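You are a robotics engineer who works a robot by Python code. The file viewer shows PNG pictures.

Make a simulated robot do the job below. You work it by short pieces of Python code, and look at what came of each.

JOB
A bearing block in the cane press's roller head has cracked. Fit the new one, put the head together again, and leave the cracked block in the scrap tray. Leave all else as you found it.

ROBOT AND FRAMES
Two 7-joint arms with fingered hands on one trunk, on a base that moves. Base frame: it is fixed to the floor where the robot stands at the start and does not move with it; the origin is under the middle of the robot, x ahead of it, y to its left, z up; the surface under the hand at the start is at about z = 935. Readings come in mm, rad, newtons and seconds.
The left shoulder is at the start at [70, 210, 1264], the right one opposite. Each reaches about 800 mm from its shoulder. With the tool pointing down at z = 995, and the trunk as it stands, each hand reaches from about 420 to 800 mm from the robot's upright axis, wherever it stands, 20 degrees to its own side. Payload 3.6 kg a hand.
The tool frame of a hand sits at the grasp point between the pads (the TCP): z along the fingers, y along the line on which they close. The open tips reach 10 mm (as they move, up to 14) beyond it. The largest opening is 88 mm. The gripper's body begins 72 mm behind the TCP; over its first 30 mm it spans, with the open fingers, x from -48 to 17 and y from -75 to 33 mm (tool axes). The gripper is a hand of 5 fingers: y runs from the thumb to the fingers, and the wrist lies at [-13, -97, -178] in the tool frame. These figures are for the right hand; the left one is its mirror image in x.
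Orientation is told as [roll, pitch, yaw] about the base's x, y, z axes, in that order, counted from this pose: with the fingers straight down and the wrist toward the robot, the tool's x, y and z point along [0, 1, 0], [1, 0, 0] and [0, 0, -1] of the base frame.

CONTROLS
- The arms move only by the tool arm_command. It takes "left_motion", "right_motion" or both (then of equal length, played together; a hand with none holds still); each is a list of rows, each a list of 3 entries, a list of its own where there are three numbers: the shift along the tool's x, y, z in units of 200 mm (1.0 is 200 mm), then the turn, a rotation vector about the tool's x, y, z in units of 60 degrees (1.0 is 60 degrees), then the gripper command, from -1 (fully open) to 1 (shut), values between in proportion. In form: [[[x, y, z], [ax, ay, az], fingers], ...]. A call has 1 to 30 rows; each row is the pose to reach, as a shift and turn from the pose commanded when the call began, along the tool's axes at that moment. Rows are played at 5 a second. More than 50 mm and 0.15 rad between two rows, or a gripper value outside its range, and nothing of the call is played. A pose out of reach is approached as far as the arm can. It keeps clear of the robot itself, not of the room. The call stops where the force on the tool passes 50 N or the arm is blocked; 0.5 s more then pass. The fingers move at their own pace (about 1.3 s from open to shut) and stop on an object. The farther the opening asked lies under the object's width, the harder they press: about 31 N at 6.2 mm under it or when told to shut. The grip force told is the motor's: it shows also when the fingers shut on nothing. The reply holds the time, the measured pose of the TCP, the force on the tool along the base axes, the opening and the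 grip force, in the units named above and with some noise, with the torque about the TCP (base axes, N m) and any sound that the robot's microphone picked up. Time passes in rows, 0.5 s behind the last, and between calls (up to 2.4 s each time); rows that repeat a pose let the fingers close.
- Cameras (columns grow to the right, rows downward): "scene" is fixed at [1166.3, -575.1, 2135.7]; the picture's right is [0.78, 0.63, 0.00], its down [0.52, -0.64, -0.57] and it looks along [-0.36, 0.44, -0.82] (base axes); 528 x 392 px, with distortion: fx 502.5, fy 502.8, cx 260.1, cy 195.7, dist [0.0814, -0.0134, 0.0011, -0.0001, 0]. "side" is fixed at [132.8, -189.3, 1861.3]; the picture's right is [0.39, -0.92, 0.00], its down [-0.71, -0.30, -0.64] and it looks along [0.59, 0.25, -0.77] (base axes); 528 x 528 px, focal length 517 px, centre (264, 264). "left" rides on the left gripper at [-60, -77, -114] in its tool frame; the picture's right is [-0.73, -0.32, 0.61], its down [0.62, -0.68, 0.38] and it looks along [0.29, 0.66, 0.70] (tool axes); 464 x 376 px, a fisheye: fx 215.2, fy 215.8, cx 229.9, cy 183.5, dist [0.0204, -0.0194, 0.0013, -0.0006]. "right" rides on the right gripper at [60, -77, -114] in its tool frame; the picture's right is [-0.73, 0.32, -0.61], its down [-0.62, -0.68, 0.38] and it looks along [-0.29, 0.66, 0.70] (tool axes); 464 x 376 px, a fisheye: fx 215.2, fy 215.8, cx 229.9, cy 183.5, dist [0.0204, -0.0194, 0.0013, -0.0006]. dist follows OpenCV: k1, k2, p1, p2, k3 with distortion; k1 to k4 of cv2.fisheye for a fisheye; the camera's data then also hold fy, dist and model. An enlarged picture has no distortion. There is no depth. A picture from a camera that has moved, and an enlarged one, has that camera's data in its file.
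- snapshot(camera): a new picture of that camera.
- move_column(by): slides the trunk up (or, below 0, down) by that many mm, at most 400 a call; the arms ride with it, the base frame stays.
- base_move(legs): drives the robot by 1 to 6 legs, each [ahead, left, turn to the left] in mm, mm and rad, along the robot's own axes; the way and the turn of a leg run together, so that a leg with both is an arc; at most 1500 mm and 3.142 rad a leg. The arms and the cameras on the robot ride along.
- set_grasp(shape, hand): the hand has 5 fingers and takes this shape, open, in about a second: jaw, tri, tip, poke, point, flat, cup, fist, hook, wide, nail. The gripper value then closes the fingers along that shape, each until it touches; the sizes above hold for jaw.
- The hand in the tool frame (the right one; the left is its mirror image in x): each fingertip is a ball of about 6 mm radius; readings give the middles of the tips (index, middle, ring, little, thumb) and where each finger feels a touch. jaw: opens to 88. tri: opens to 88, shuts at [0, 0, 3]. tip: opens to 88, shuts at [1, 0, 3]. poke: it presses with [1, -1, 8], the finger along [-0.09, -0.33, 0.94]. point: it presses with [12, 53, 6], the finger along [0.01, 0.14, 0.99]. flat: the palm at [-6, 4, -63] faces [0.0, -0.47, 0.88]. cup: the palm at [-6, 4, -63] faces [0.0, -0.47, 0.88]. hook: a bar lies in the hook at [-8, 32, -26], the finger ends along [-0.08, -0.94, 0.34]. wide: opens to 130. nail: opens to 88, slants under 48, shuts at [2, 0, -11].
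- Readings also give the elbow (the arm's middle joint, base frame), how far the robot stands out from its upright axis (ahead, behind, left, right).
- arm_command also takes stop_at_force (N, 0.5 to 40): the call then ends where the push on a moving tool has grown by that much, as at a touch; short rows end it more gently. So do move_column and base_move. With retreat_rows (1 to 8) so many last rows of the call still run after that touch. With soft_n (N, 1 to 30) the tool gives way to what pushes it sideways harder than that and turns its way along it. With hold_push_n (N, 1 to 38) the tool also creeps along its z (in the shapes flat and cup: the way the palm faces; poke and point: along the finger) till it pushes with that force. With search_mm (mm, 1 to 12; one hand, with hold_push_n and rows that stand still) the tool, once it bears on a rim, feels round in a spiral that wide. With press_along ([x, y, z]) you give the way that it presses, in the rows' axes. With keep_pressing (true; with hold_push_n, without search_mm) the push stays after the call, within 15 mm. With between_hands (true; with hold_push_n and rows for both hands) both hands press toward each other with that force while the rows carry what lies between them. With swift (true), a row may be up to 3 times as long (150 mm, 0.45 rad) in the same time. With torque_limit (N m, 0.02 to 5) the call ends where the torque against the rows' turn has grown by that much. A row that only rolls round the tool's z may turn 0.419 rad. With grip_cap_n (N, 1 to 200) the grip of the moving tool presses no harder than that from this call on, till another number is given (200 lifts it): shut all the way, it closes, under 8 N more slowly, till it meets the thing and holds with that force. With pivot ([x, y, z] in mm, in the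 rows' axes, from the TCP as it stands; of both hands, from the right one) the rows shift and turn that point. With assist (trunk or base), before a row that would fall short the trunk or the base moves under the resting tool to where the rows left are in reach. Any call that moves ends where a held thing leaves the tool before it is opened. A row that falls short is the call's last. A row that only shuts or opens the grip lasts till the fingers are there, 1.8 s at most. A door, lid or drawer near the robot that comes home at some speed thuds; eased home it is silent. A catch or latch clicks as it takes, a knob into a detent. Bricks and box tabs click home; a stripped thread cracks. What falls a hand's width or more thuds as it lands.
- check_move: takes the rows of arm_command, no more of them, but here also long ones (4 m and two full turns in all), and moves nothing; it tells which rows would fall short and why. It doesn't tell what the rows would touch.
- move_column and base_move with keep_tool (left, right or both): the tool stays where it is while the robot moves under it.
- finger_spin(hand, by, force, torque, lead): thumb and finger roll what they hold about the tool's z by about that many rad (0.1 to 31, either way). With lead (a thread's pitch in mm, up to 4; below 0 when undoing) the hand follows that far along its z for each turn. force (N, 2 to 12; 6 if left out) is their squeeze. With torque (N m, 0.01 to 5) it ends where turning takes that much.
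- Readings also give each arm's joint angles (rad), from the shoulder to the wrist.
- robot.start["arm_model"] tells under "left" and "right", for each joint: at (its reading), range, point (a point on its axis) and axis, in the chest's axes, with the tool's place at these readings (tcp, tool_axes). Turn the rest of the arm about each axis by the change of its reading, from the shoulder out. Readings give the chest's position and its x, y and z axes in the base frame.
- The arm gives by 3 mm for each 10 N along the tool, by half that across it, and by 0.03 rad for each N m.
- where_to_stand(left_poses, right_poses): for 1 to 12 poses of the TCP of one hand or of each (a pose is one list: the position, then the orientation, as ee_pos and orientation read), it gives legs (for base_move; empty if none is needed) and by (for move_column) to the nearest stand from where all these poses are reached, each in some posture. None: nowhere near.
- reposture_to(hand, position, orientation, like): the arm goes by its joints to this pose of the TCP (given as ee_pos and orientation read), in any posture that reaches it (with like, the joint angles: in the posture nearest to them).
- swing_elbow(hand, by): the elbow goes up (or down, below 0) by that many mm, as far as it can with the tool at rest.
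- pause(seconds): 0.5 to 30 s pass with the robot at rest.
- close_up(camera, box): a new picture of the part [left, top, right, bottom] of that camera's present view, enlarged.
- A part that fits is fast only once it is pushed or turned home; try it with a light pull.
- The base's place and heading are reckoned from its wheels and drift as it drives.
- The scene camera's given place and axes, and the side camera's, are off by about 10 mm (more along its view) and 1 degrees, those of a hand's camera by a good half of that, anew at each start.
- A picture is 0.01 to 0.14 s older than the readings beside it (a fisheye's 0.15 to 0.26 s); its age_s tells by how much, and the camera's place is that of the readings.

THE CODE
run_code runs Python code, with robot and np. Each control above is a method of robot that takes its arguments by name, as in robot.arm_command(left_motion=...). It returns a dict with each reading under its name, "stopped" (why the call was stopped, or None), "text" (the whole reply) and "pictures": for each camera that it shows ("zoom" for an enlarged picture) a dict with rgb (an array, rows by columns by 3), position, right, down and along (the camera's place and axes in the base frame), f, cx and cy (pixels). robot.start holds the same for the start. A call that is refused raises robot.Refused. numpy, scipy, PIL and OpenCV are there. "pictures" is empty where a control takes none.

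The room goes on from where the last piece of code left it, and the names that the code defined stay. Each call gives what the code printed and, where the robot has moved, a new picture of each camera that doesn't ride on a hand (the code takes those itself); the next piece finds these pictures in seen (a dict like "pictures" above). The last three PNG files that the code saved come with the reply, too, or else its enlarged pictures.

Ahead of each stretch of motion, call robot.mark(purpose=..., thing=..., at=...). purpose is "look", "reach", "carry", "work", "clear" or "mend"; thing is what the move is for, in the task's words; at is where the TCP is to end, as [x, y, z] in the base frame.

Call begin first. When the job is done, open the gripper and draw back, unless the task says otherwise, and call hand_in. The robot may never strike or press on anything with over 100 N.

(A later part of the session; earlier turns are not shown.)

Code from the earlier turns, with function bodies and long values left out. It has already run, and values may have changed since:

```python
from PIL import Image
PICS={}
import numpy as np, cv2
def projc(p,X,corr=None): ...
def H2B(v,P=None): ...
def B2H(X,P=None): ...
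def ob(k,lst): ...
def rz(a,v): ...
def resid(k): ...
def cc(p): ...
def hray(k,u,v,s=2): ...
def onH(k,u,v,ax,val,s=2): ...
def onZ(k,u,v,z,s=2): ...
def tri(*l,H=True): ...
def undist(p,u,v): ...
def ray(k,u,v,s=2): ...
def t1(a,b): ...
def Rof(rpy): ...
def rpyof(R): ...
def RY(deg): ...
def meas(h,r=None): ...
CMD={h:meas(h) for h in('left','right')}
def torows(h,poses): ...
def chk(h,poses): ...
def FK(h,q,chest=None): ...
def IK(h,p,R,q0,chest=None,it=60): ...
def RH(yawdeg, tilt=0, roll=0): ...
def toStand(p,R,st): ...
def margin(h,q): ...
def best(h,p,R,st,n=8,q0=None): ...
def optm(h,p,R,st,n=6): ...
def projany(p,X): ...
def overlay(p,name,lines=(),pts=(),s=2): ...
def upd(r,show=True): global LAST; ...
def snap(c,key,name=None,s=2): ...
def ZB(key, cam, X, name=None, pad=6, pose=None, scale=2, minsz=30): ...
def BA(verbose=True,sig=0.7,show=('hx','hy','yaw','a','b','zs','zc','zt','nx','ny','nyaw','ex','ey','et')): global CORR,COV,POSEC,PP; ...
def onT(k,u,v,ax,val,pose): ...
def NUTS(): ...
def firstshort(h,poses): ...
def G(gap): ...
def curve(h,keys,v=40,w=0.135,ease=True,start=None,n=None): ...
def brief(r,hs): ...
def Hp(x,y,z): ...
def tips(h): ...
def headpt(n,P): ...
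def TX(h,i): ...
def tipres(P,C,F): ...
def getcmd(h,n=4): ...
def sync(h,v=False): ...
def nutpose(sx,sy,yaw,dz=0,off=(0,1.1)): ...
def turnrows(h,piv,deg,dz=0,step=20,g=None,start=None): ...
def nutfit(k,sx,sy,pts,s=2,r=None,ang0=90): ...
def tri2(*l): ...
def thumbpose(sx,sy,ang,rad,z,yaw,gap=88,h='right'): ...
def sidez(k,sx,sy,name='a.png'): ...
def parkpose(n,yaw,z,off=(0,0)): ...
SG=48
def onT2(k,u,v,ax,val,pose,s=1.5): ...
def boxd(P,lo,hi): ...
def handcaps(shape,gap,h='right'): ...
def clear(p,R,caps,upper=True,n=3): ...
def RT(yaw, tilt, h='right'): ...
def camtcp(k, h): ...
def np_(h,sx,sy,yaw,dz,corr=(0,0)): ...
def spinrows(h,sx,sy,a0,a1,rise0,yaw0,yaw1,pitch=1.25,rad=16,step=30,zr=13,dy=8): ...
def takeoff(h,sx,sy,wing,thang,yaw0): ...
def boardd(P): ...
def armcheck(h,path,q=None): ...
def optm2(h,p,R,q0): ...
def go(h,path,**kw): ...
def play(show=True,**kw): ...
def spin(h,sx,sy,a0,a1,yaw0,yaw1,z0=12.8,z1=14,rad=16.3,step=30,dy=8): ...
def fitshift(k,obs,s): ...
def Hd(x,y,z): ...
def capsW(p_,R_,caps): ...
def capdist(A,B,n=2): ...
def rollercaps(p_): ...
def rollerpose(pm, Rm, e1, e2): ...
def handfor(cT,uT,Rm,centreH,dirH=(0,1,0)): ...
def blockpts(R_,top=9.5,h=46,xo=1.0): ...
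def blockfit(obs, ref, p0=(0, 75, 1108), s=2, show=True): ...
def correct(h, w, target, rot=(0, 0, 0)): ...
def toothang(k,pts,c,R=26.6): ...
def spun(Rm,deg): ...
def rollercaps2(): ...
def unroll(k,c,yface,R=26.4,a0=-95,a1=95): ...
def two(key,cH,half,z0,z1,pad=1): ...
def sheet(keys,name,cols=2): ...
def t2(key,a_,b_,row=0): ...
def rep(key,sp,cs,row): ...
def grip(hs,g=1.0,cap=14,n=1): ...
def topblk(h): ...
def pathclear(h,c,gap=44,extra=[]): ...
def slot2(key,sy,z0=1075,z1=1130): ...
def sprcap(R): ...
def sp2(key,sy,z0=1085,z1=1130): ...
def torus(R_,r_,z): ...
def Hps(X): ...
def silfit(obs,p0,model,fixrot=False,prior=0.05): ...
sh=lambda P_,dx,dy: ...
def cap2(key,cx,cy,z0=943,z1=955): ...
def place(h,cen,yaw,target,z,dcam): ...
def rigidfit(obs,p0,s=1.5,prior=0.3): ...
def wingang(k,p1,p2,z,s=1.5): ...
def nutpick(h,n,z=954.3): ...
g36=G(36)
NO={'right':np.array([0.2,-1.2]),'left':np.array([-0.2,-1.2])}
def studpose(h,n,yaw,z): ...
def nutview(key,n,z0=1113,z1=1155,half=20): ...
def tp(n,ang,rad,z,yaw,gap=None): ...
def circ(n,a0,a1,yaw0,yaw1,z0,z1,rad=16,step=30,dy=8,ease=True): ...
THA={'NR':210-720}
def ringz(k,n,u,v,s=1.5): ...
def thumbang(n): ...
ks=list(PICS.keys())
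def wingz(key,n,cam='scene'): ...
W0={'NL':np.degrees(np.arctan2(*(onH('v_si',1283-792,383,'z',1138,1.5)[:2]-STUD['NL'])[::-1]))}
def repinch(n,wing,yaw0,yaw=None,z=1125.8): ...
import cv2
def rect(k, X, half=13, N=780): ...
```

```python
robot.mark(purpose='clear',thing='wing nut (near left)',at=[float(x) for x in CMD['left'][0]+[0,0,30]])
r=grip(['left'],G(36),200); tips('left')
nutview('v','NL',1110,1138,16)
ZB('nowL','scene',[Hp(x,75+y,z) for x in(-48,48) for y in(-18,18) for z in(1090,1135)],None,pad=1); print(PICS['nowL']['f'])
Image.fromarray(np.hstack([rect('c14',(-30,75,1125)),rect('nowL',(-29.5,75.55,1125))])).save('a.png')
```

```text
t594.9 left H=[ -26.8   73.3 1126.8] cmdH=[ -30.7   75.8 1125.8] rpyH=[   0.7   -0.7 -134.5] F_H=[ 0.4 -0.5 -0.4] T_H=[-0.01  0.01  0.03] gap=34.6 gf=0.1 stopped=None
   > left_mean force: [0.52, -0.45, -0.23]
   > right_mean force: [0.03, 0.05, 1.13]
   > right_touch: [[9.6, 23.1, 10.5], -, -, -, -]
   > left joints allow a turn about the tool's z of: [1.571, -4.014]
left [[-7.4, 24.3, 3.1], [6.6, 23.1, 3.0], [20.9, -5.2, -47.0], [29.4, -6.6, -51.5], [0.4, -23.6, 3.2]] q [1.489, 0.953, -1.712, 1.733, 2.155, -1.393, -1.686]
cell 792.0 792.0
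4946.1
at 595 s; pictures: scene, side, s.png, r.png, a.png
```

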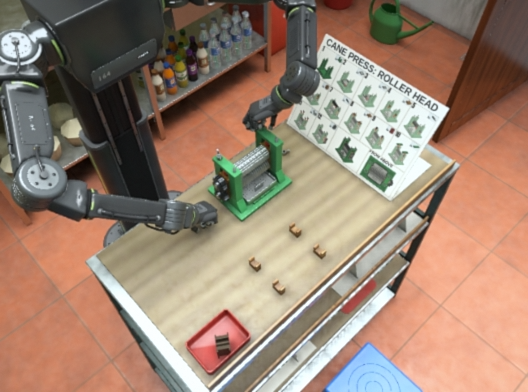

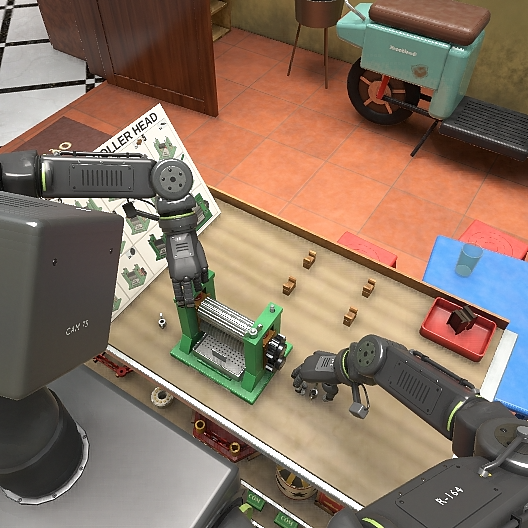

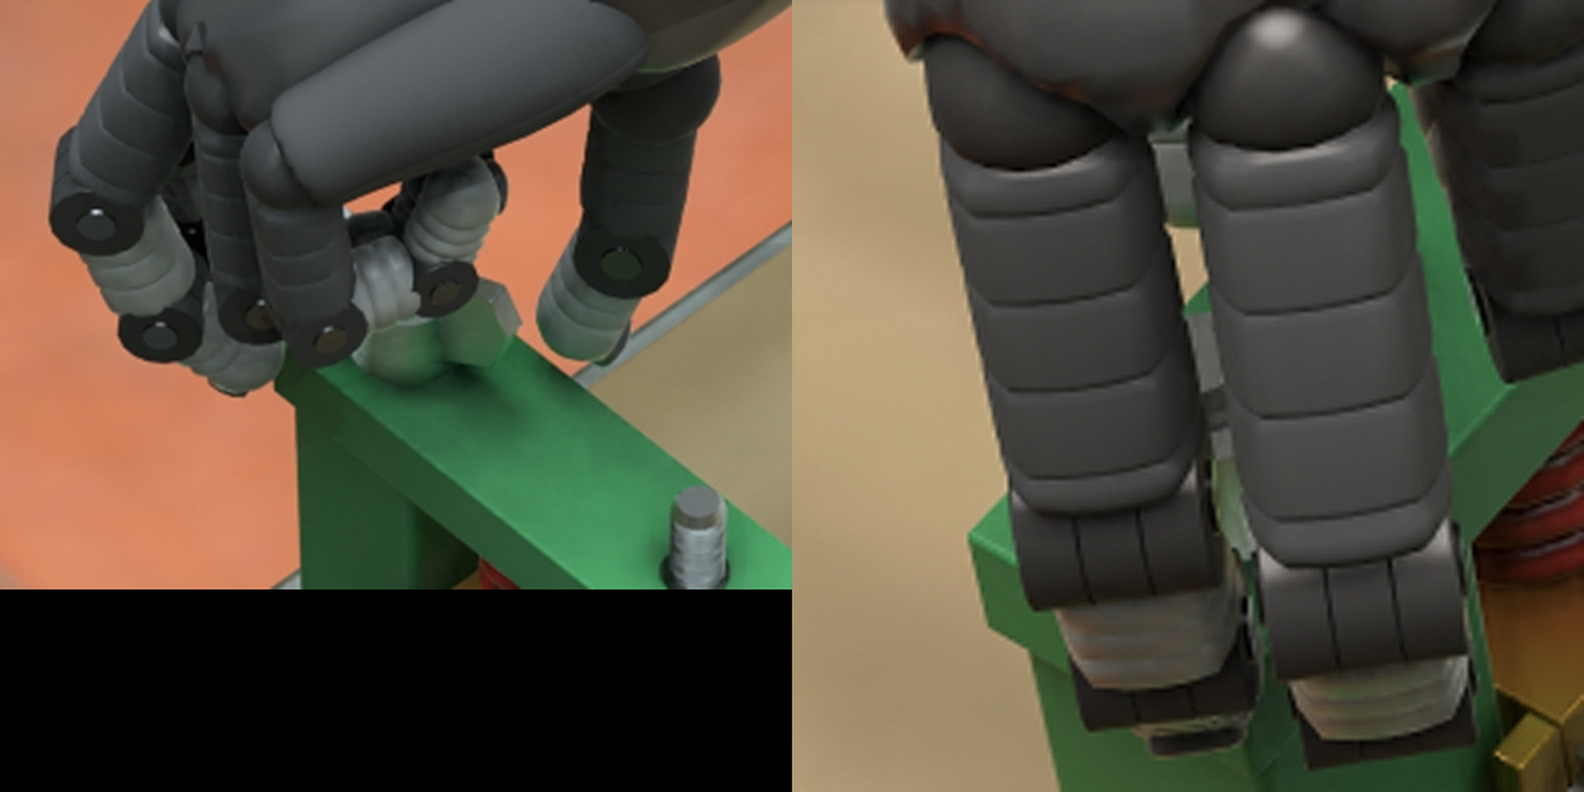

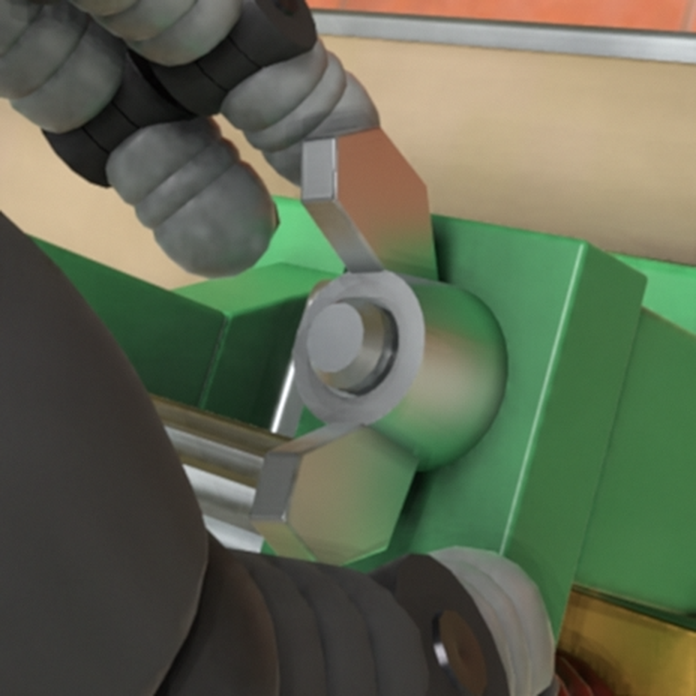

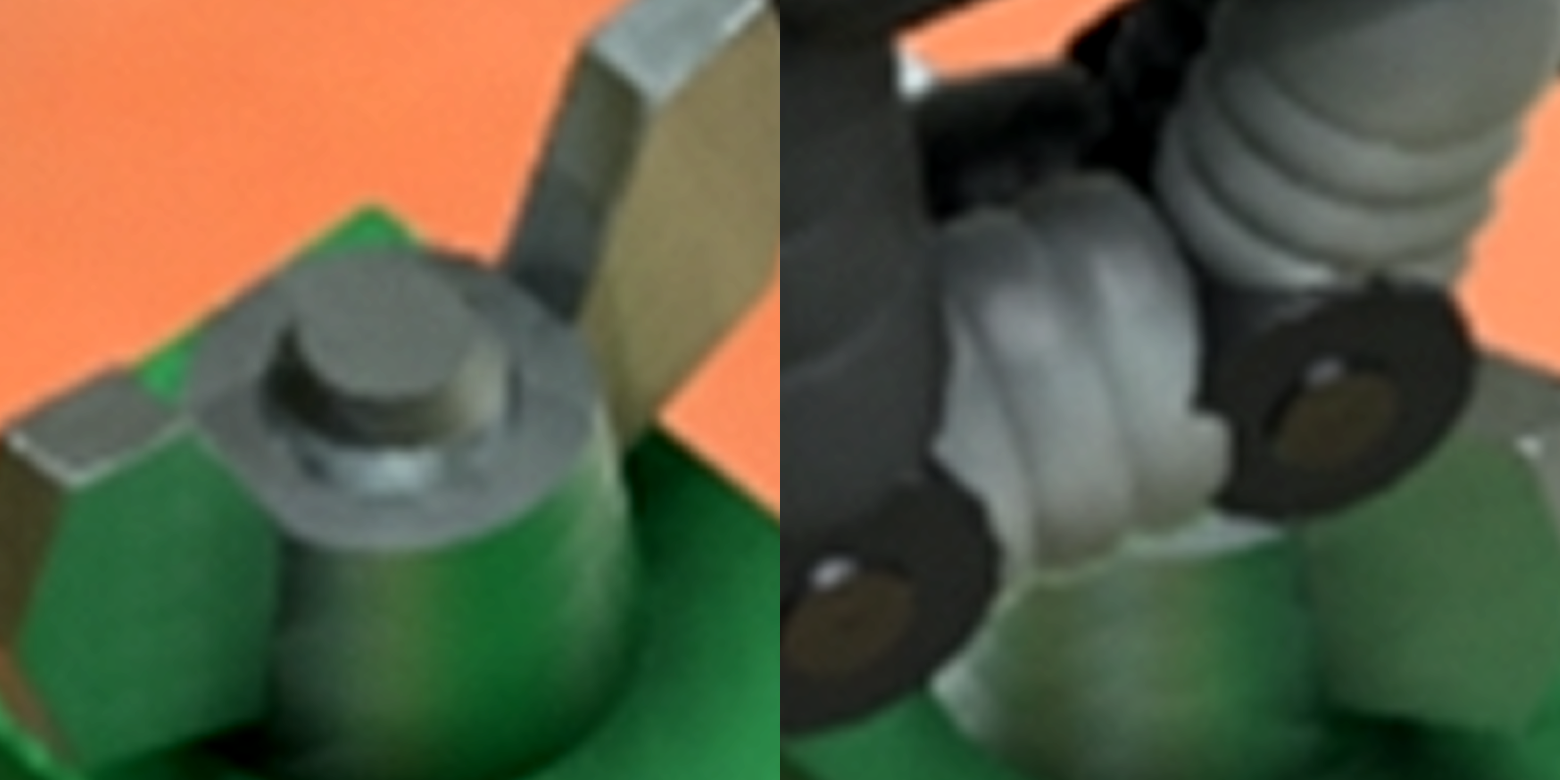

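```python
sync('left',True); sync('right',True)
robot.mark(purpose='reach',thing='wing nut (far right)',at=[float(x) for x in CMD['right'][0]])
r=grip(['right'],1.0,10,n=2); tips('right')
for c in ('scene','side'): snap(c,c)
two('nFR',(10,-183),16,943,968); sheet(['nFR_sc','nFR_si'],'s.png')
ZB('kR_h','right',[Hp(10+x,-183+y,z) for x in(-22,22) for y in(-18,18) for z in(943,968)],'r.png',scale=1.5)
```

```text
sync left cmd-est [ -30.1   75.7 1125.8] mine [ -30.7   75.8 1125.8] meas [ -26.8   73.3 1126.8]
sync right cmd-est [   7.1 -184.3  953.7] mine [   8.1 -184.5  953.5] meas [   6.9 -185.5  952.2]
t596.4 right H=[   7.  -185.3  952.7] cmdH=[   7.1 -184.3  953.7] rpyH=[-0.3  0.2 98.1] F_H=[-0.3  1.1  2.2] T_H=[ 0.03  0.01 -0.03] gap=7.1 gf=9.5 stopped=None
   > left_mean force: [0.02, -0.08, 0.15]
   > right_mean force: [0.13, 0.81, 1.97]
   > right_touch: [[5.5, 4.5, 5.4], [-4.4, 5.8, 7.1], -, -, [0.0, -9.0, 3.0]]
   > right joints allow a turn about the tool's z of: [0.349, -2.094]
right [[8.6, 6.7, 3.5], [-6.6, 9.2, 2.4], [-20.2, -6.3, -46.7], [-30.3, -7.5, -52.4], [-0.6, -13.0, 2.9]] q [1.257, 0.569, -1.939, 1.485, 2.018, -0.614, -1.178]
cell 792.0 792.0
at 596 s; pictures: scene, side, s.png, r.png
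```

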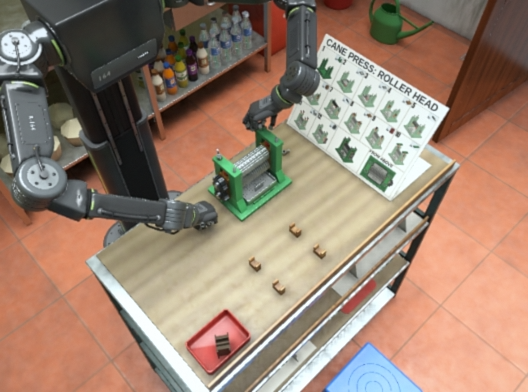

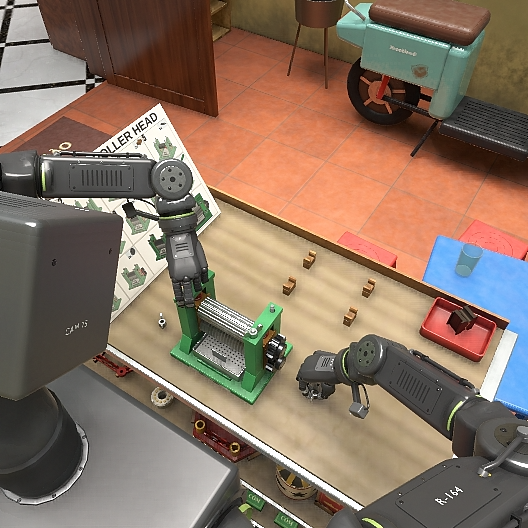

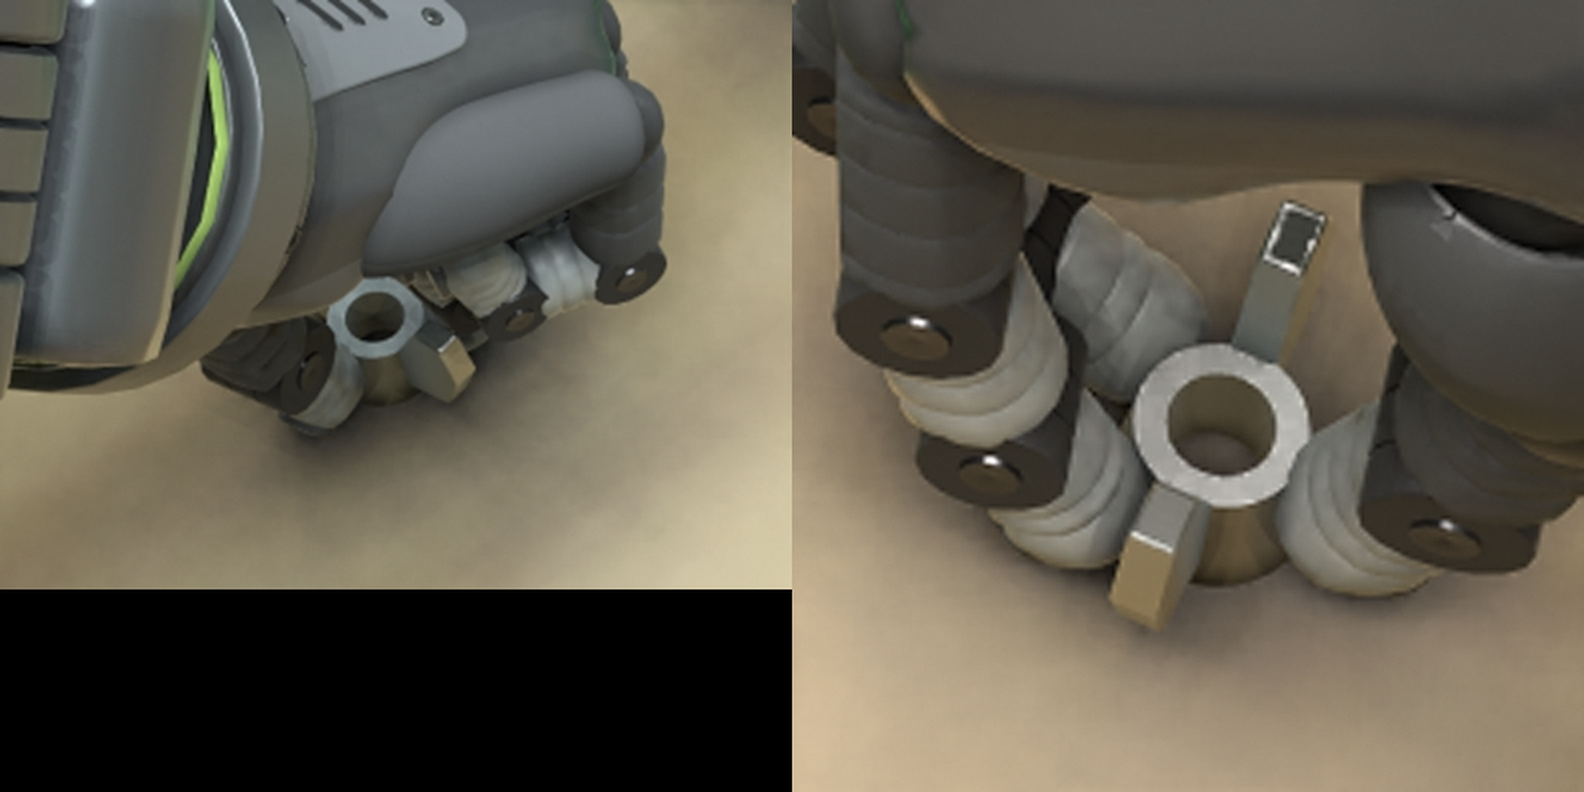

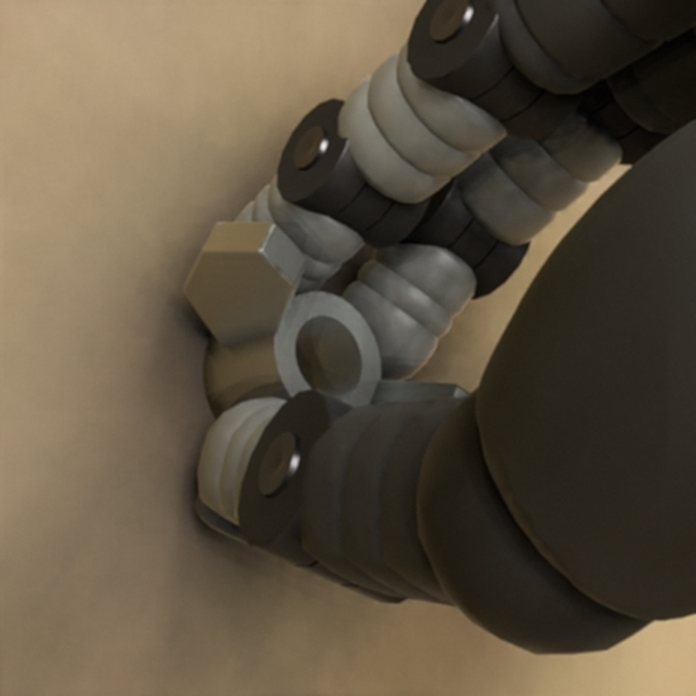

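```python
NO['right']=np.array([-0.6,0.0])
hR,RhR=studpose('right','FR',145,1141.5)
gL,RnL=nutpick('left','FL',954.3)
pL0,RL0=CMD['left']; pR0,RR0=CMD['right']
kr=[(pR0+[0,0,20],None,1.0,9),(Hp(12,-175,1050),RH(110),1.0),(Hp(24,-125,1145),RH(131),1.0),(hR+Hd(0,-4,12),RH(143),1.0,30),(hR,RhR,1.0,12)]
kl=[(pL0+[0,0,22],None,g36,14),(Hp(-32,105,1160),RH(-112),g36),(Hp(-28,158,1125),RH(-82),g36),(gL+[0,0,70],RH(-54),G(34)),(gL+[0,0,14],RnL,G(32),30),(gL,RnL,G(32),8)]
N=max(len(curve('left',kl)),len(curve('right',kr)))
cl=curve('left',kl,n=N); cr=curve('right',kr,n=N)
pc=pathclear('left',cl,36),pathclear('right',cr,8); print(N,pc)
print(armcheck('left',cl),armcheck('right',cr),firstshort('left',cl),firstshort('right',cr))
```

```text
20 ([('thumb-stud', 14.2), ('thumb-stud', 19.2), ('mid-stud', 22.8), ('mid-stud', 22.5), ('mid-stud', 21.8), ('mid-stud', 22.5), ('mid-stud', 24.0), ('mid-stud', 28.7), ('mid-stud', 34.2), ('mid-stud', 41.0), ('mid-post', 41.6), ('index2-post', 37.8), ('index2-post', 34.3), ('index2-post', 35.2), ('index2-post', 36.3), ('index2-post', 37.3), ('index-table', 20.7), ('index-table', 9.1), ('index-table', 2.3), ('index-table', 1.3)], [('index-table', 0.9), ('index-table', 3.4), ('index-table', 7.8), ('index-table', 13.9), ('index-table', 21.0), ('mid-lowgear', 32.5), ('mid-lowgear', 30.1), ('mid-gear', 27.0), ('mid-gear', 23.4), ('mid-gear', 21.3), ('mid-gear', 23.4), ('mid-gear', 32.4), ('mid-stud', 35.9), ('mid-stud', 30.7), ('mid-stud', 23.0), ('mid-stud', 15.0), ('mid-stud', 16.1), ('mid-stud', 16.3), ('thumb-stud', 10.6), ('thumb-stud', 6.8)])
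board 60 cam 114 head 109 margin 0.05 err 0.001 board 470 cam 521 head 113 margin 0.11 err 0.001 (None, 'ok') (None, 'ok')
at 596 s; pictures: scene, side
```

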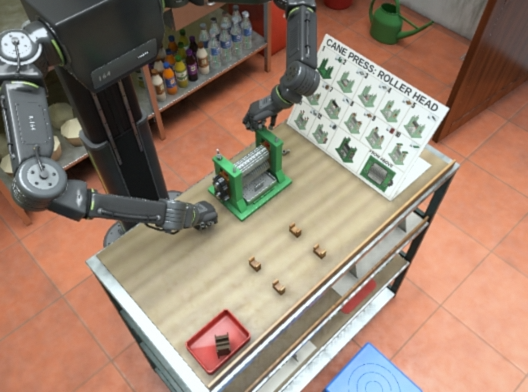

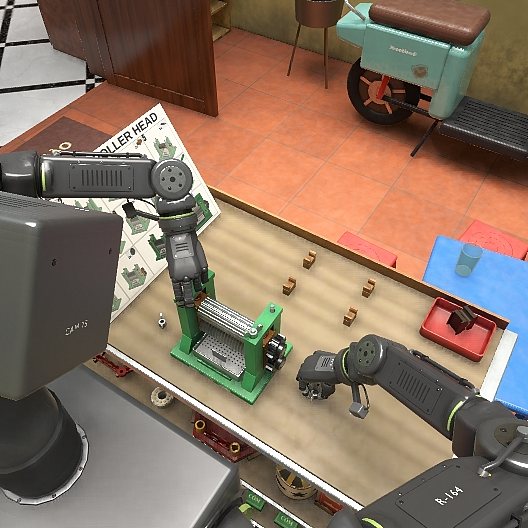

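```python
kl[-1]=(gL+[0,0,1.5],RnL,G(32),8); cl=curve('left',kl,n=N)
robot.mark(purpose='carry',thing='wing nut (far right)',at=[float(x) for x in hR-[0,0,13]])
r=play(left=cl,right=cr); tips('right'); sync('right',True); sync('left',True)
nutview('v','FR')
ZB('nowL','scene',[Hp(x,75+y,z) for x in(-48,48) for y in(-18,18) for z in(1090,1135)],None,pad=1)
Image.fromarray(np.hstack([rect('c14',(-30,75,1125)),rect('nowL',(-29.5,75.55,1125))])).save('a.png')
```

```text
t601.1 left H=[-21.7 165.9 956.8] cmdH=[-24.6 162.2 955.8] rpyH=[  0.7   0.7 -47.4] F_H=[ 0.4 -0.4  0. ] T_H=[0.02 0.01 0.01] gap=31.6 gf=0.2 stopped=None
t601.1 right H=[  29.2  -74.7 1140.3] cmdH=[  29.6  -75.2 1141.5] rpyH=[ -0.1  -0.2 144.9] F_H=[ 0.7  0.2 -0.1] T_H=[ 0.04 -0.   -0.01] gap=7.5 gf=9.5 stopped=None
   > right_touch: [[4.9, 5.9, 4.2], [-5.5, 6.3, 3.3], -, -, [0.1, -7.2, 3.5]]
   > left joints allow a turn about the tool's z of: [0.0, 0.0]
   > right joints allow a turn about the tool's z of: [1.222, -0.175]
right [[7.8, 7.1, 2.9], [-8.3, 8.3, 3.5], [-21.1, -4.1, -54.3], [-30.5, -4.8, -58.9], [1.7, -12.0, 2.2]] q [1.532, 0.136, -1.751, 1.129, 2.274, -1.4, -1.663]
sync right cmd-est [  30.1  -75.7 1141.8] mine [  29.6  -75.2 1141.5] meas [  29.2  -74.7 1140.3]
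sync left cmd-est [-23.1 165.6 957.5] mine [-24.6 162.2 955.8] meas [-21.7 165.9 956.8]
cell 792.0 792.0
at 601 s; pictures: scene, side, s.png, r.png, a.png
```

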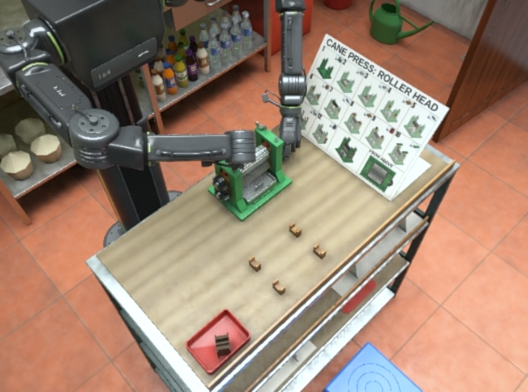

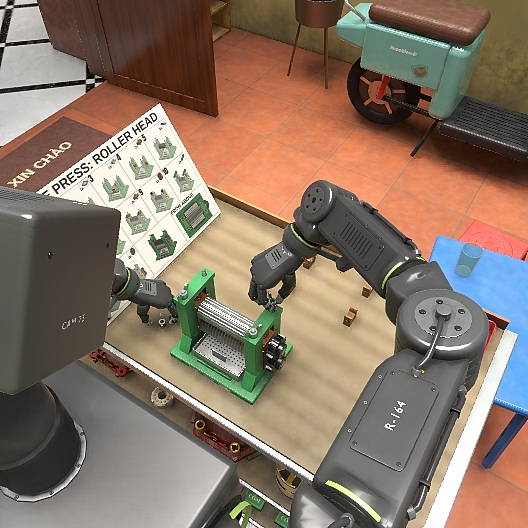

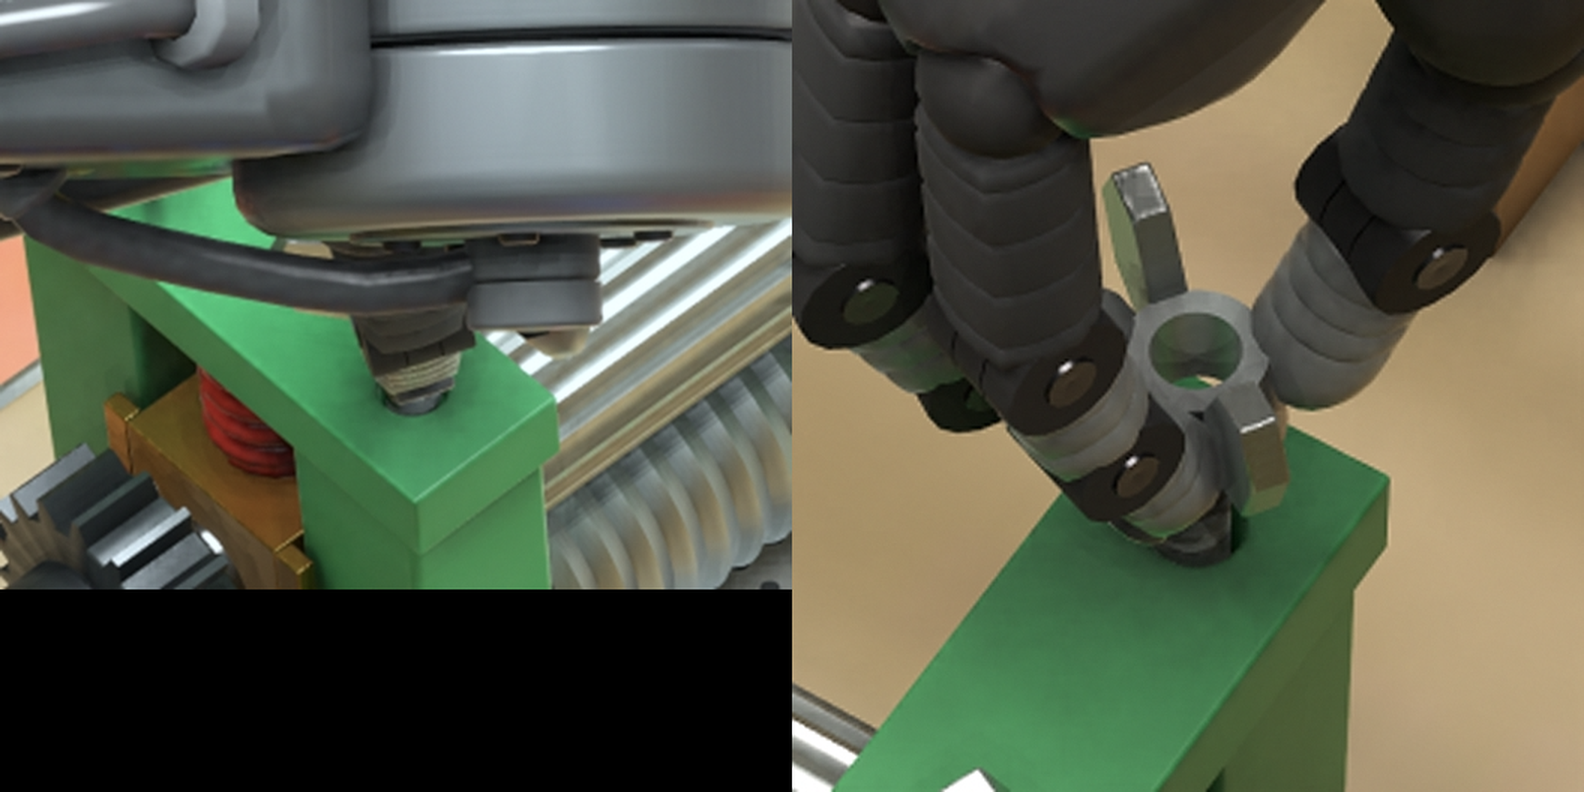

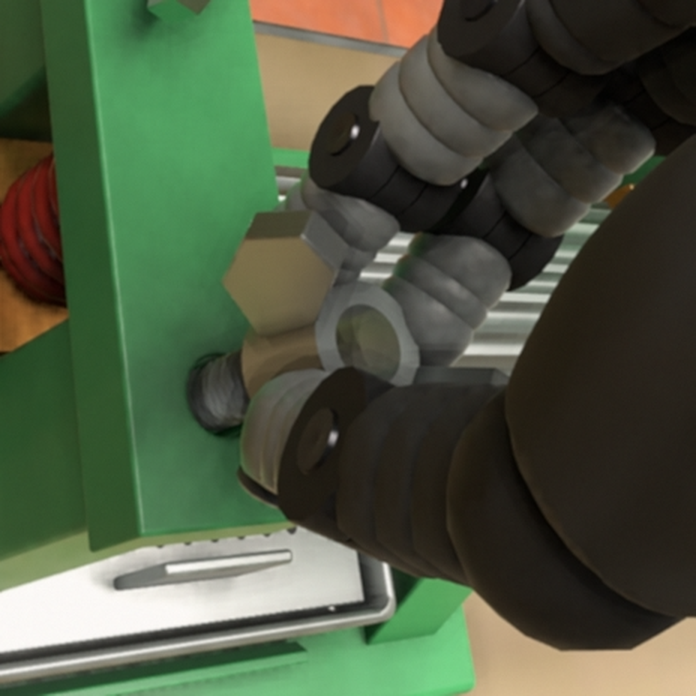

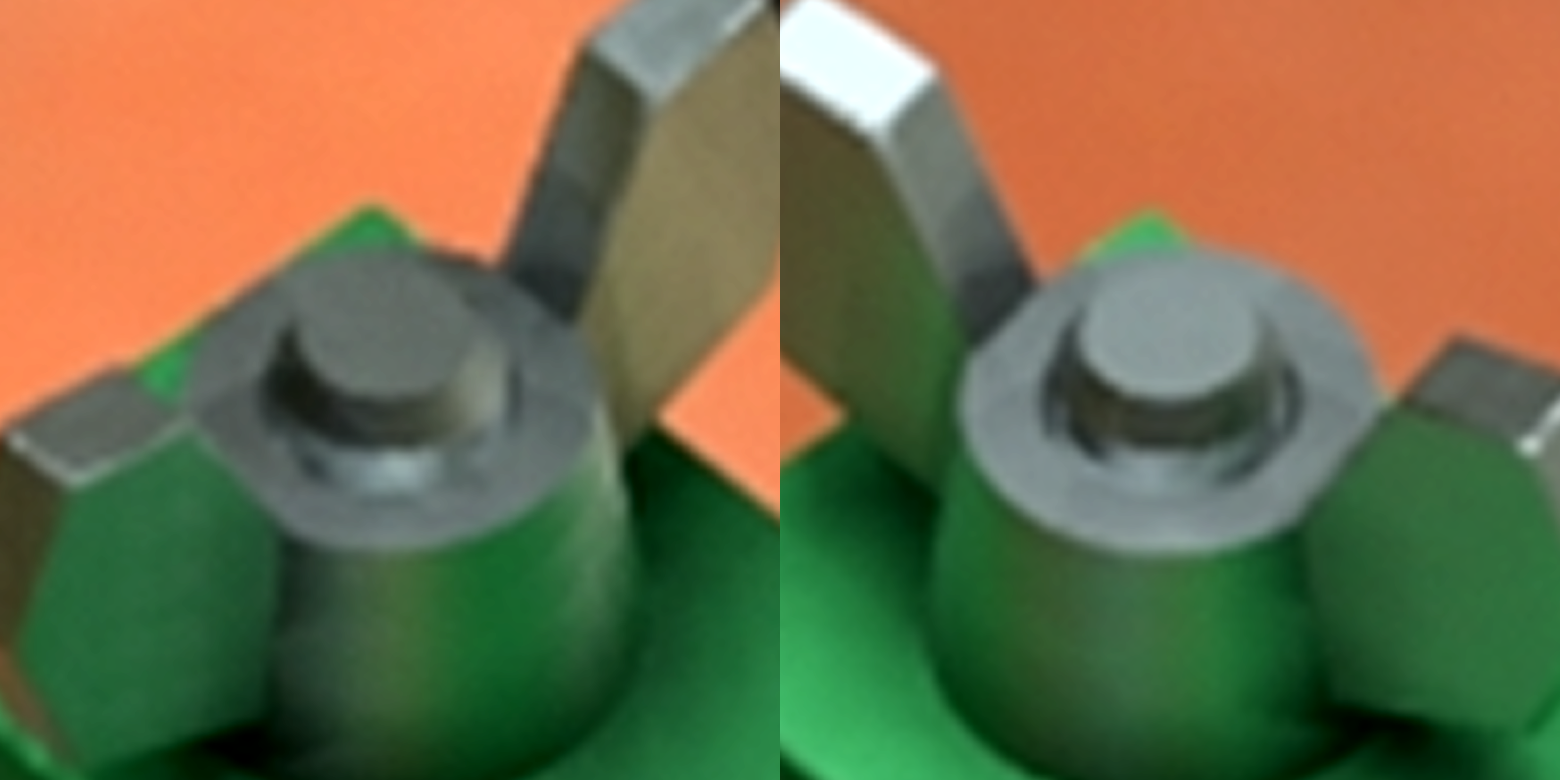

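```python
for z in (1141,1141.7,1142.5): print(z,onH('v_si',1196-792,351,'z',z,1.5))
print(wingang('v_si',(1139-792,191),(1249-792,405),1150))
print('ring',tri2(('v_si',1196-792,351,1.5),('v_h',367,335,1.5)),'corner',tri2(('v_si',1389-792,480,1.5),('v_h',139,535,1.5)),onH('v_si',1389-792,480,'z',1113.5,1.5))
```

```text
1141 [  31.24  -74.39 1141.  ]
1141.7 [  30.8   -74.65 1141.7 ]
1142.5 [  30.3   -74.96 1142.5 ]
(54.9, array([  30.7,  -74.3, 1150. ]), 13.3)
ring (array([  30.49,  -75.05, 1141.74]), [0.4, 0.4]) corner (array([  44.93,  -88.11, 1114.14]), [0.21, 0.21]) [  45.44  -87.68 1113.5 ]
at 601 s; pictures: none, as the robot has not moved
```

```python
p=CMD['right'][0]+Hd(-0.35,0.35,0); RhR=CMD['right'][1]
cr=[(p+[0,0,z],RhR,1.0) for z in(-1.5,-4,-7,-10,-12,-13.5,-14.8)]
r=play(right=cr,stop_at_force=3); tips('right')
zs_=B2H(CMD['right'][0])[2]
nutview('v','FR',1110,1142)
W0['FR']=wingang('v_si',(1139-792,191),(1249-792,405),1150)[0]
if zs_<1131.3:
    rows=turnrows('right',(-0.5,0.2),-100,0,step=15)
    robot.mark(purpose='work',thing='wing nut (far right)',at=[float(x) for x in rows[-1][0]])
    r=play(right=rows,hold_push_n=3,torque_limit=0.25); tips('right')
    import shutil; shutil.copy('s.png','a.png')
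    nutview('v','FR',1110,1142)
```

```text
t603.1 right H=[  28.8  -76.  1130.2] cmdH=[  30.   -75.4 1130.5] rpyH=[ -0.2  -0.2 145. ] F_H=[-0.6 -1.  -0.6] T_H=[0.   0.06 0.02] gap=7.4 gf=9.8 stopped=stopped in row 7 (right hand): the force on the tool changed by as much as was asked; the commanded pose now lies on the row's line, as far along as the tool got
   > right_touch: [[4.6, 5.0, 3.8], [-6.1, 5.6, 6.0], -, -, [-0.4, -7.0, 2.4]]
   > right joints allow a turn about the tool's z of: [1.222, -0.175]
   > stopped in row 7 (right hand): the force on the tool changed by as much as was asked; the commanded pose now lies on the row's line, as far along as the tool got
right [[7.8, 7.1, 2.9], [-8.8, 9.1, 3.3], [-21.1, -4.1, -54.3], [-30.5, -4.8, -58.9], [1.2, -11.3, 2.4]] q [1.51, 0.133, -1.751, 1.121, 2.258, -1.393, -1.674]
cell 792.0 792.0
t605.4 right H=[  30.3  -76.6 1128.6] cmdH=[  29.4  -75.5 1128.6] rpyH=[-0.3 -0.3 45.1] F_H=[-0.7  0.3  2.6] T_H=[-0.01 -0.01 -0.01] gap=6.5 gf=10.4 stopped=None
   > right_touch: [[6.1, 5.9, 5.0], [-4.2, 7.7, 8.5], -, -, [-0.2, -7.2, 2.7]]
   > right joints allow a turn about the tool's z of: [1.92, -0.349]
right [[9.3, 6.9, 3.5], [-7.1, 9.2, 3.6], [-21.1, -4.1, -54.3], [-30.5, -4.8, -58.9], [-0.2, -10.3, 2.4]] q [1.798, 0.333, -2.089, 1.908, 0.955, -0.684, 1.162]
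cell 792.0 792.0
at 605 s; pictures: scene, side, a.png, s.png, r.png
```

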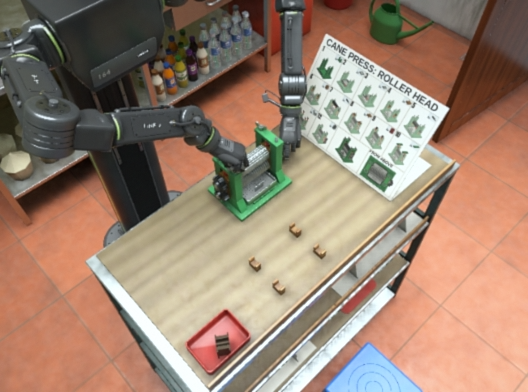

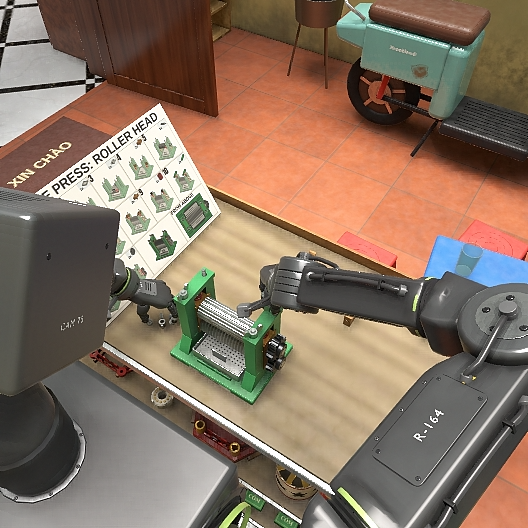

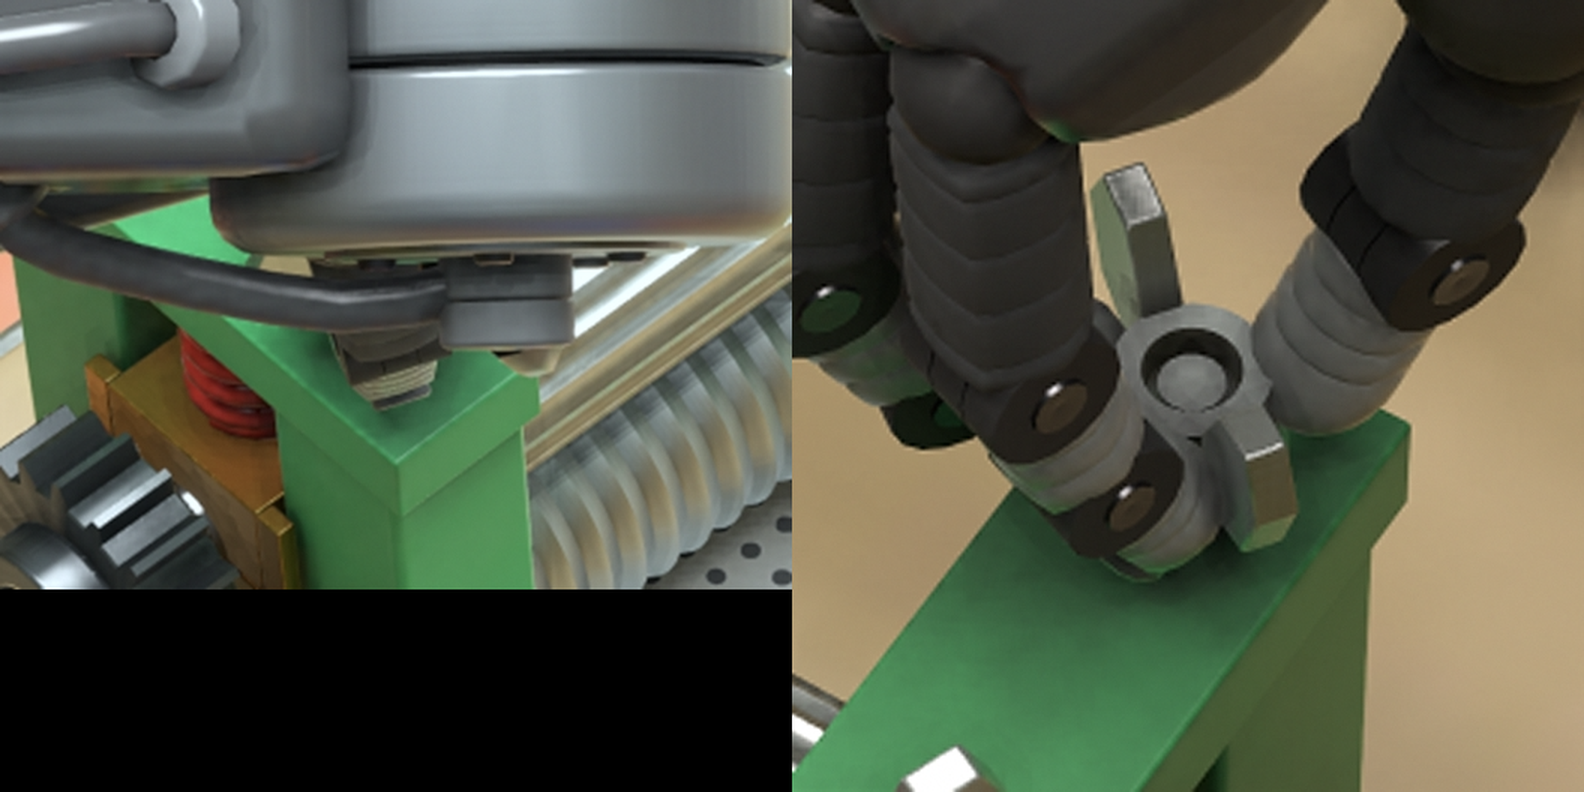

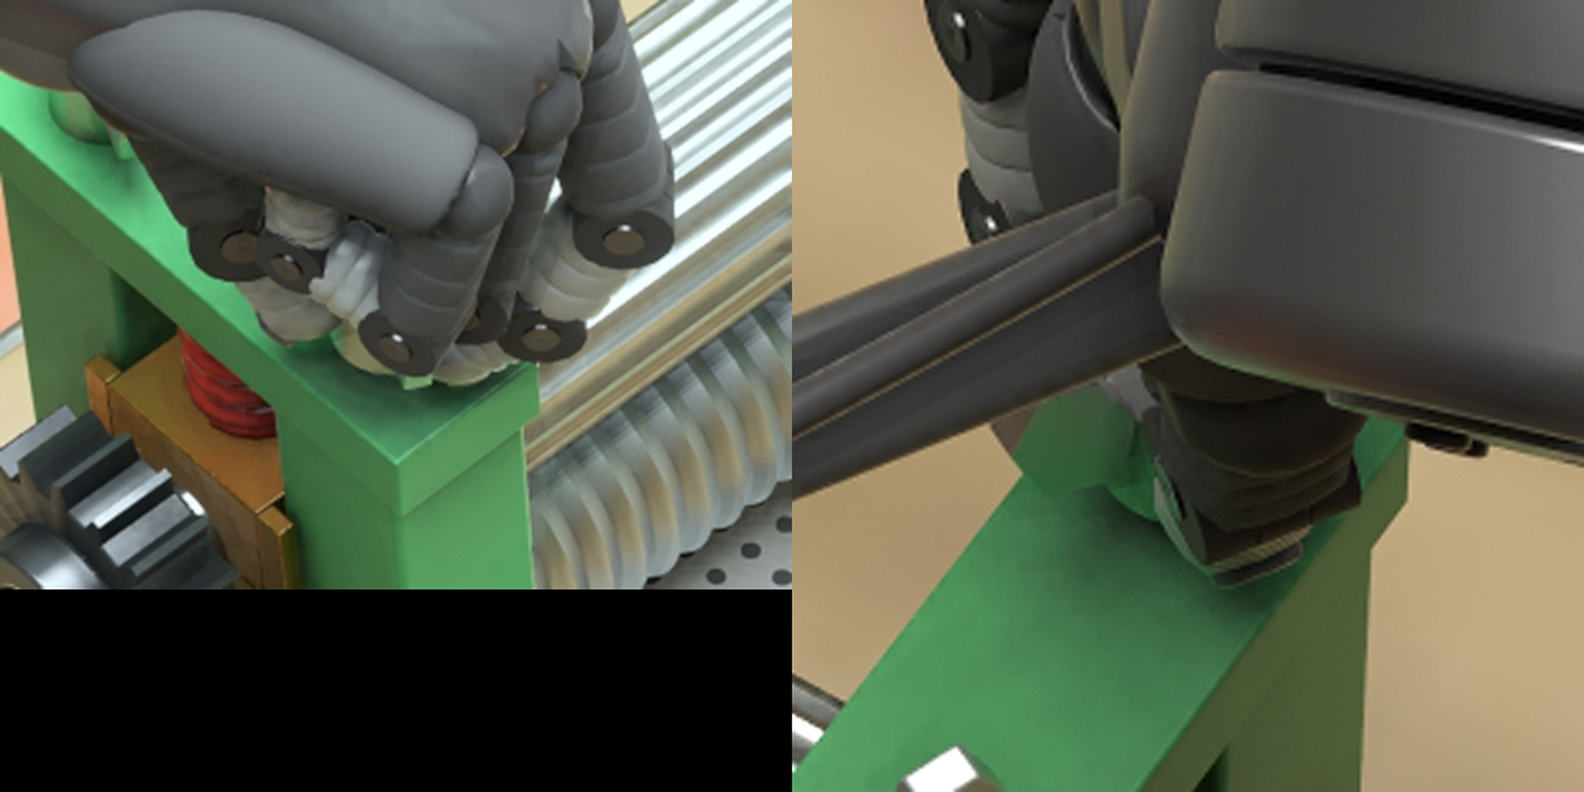

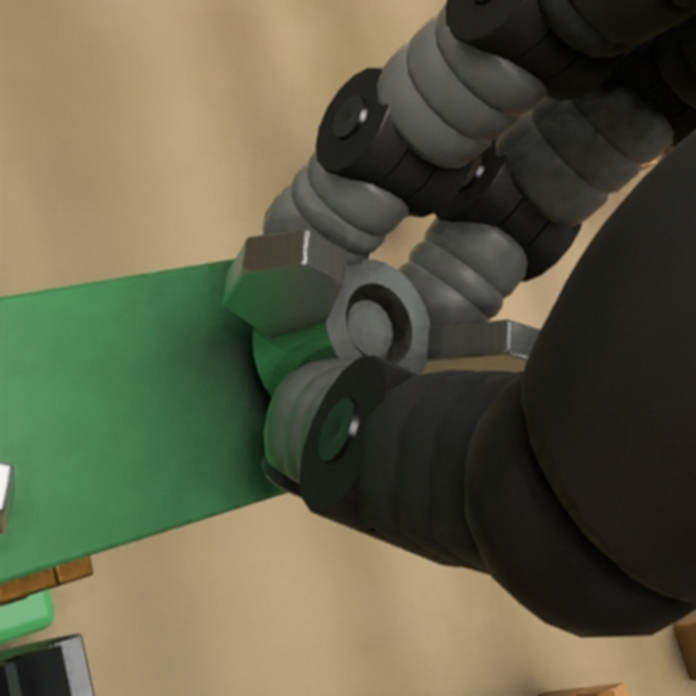

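```python
sync('right',True)
p0_,R0_=CMD['right']
r=play(right=[(p0_,R0_,G(SG))],grip_cap_n=200)
rows=[tp('FR',222,22,1128,49),tp('FR',210,16.5,1127.8,55)]+circ('FR',210,210-840,55,90,1127.8,1127.3,rad=15.3,ease=False)
THA['FR']=210-840
print(len(rows),firstshort('right',rows))
r=play(right=rows); tips('right')
nutview('v','FR',1110,1138,16)
```

```text
sync right cmd-est [  29.4  -75.5 1128.6] mine [  29.4  -75.5 1128.6] meas [  30.3  -76.6 1128.6]
t607.1 right H=[  29.1  -75.7 1128.7] cmdH=[  29.4  -75.5 1128.6] rpyH=[-0.3 -0.2 45.1] F_H=[-0.   0.3  0.4] T_H=[-0.01  0.02  0.01] gap=47.5 gf=0.0 stopped=None
   > left_mean force: [-0.04, -0.2, -0.04]
   > right_mean force: [-0.01, 0.3, 0.72]
   > right joints allow a turn about the tool's z of: [1.92, -0.349]
30 (None, 'ok')
t613.8 right H=[  29.4  -27.4 1127.2] cmdH=[  30.1  -27.  1128.5] rpyH=[ 0.1  0.2 89.7] F_H=[-2.1 -1.2  0.6] T_H=[ 0.   -0.01 -0.08] gap=44.4 gf=0.0 stopped=None
   > right_touch: [-, -, -, -, [-2.9, -31.7, -8.1]]
   > right joints allow a turn about the tool's z of: [0.175, -1.047]
right [[7.5, 29.8, 2.4], [-6.8, 30.4, 3.4], [-21.2, -6.1, -46.7], [-30.5, -7.5, -52.8], [3.1, -26.0, 2.4]] q [1.569, 0.258, -1.833, 1.532, 1.85, -0.705, -0.449]
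cell 792.0 792.0
at 614 s; pictures: scene, side, s.png, r.png
```

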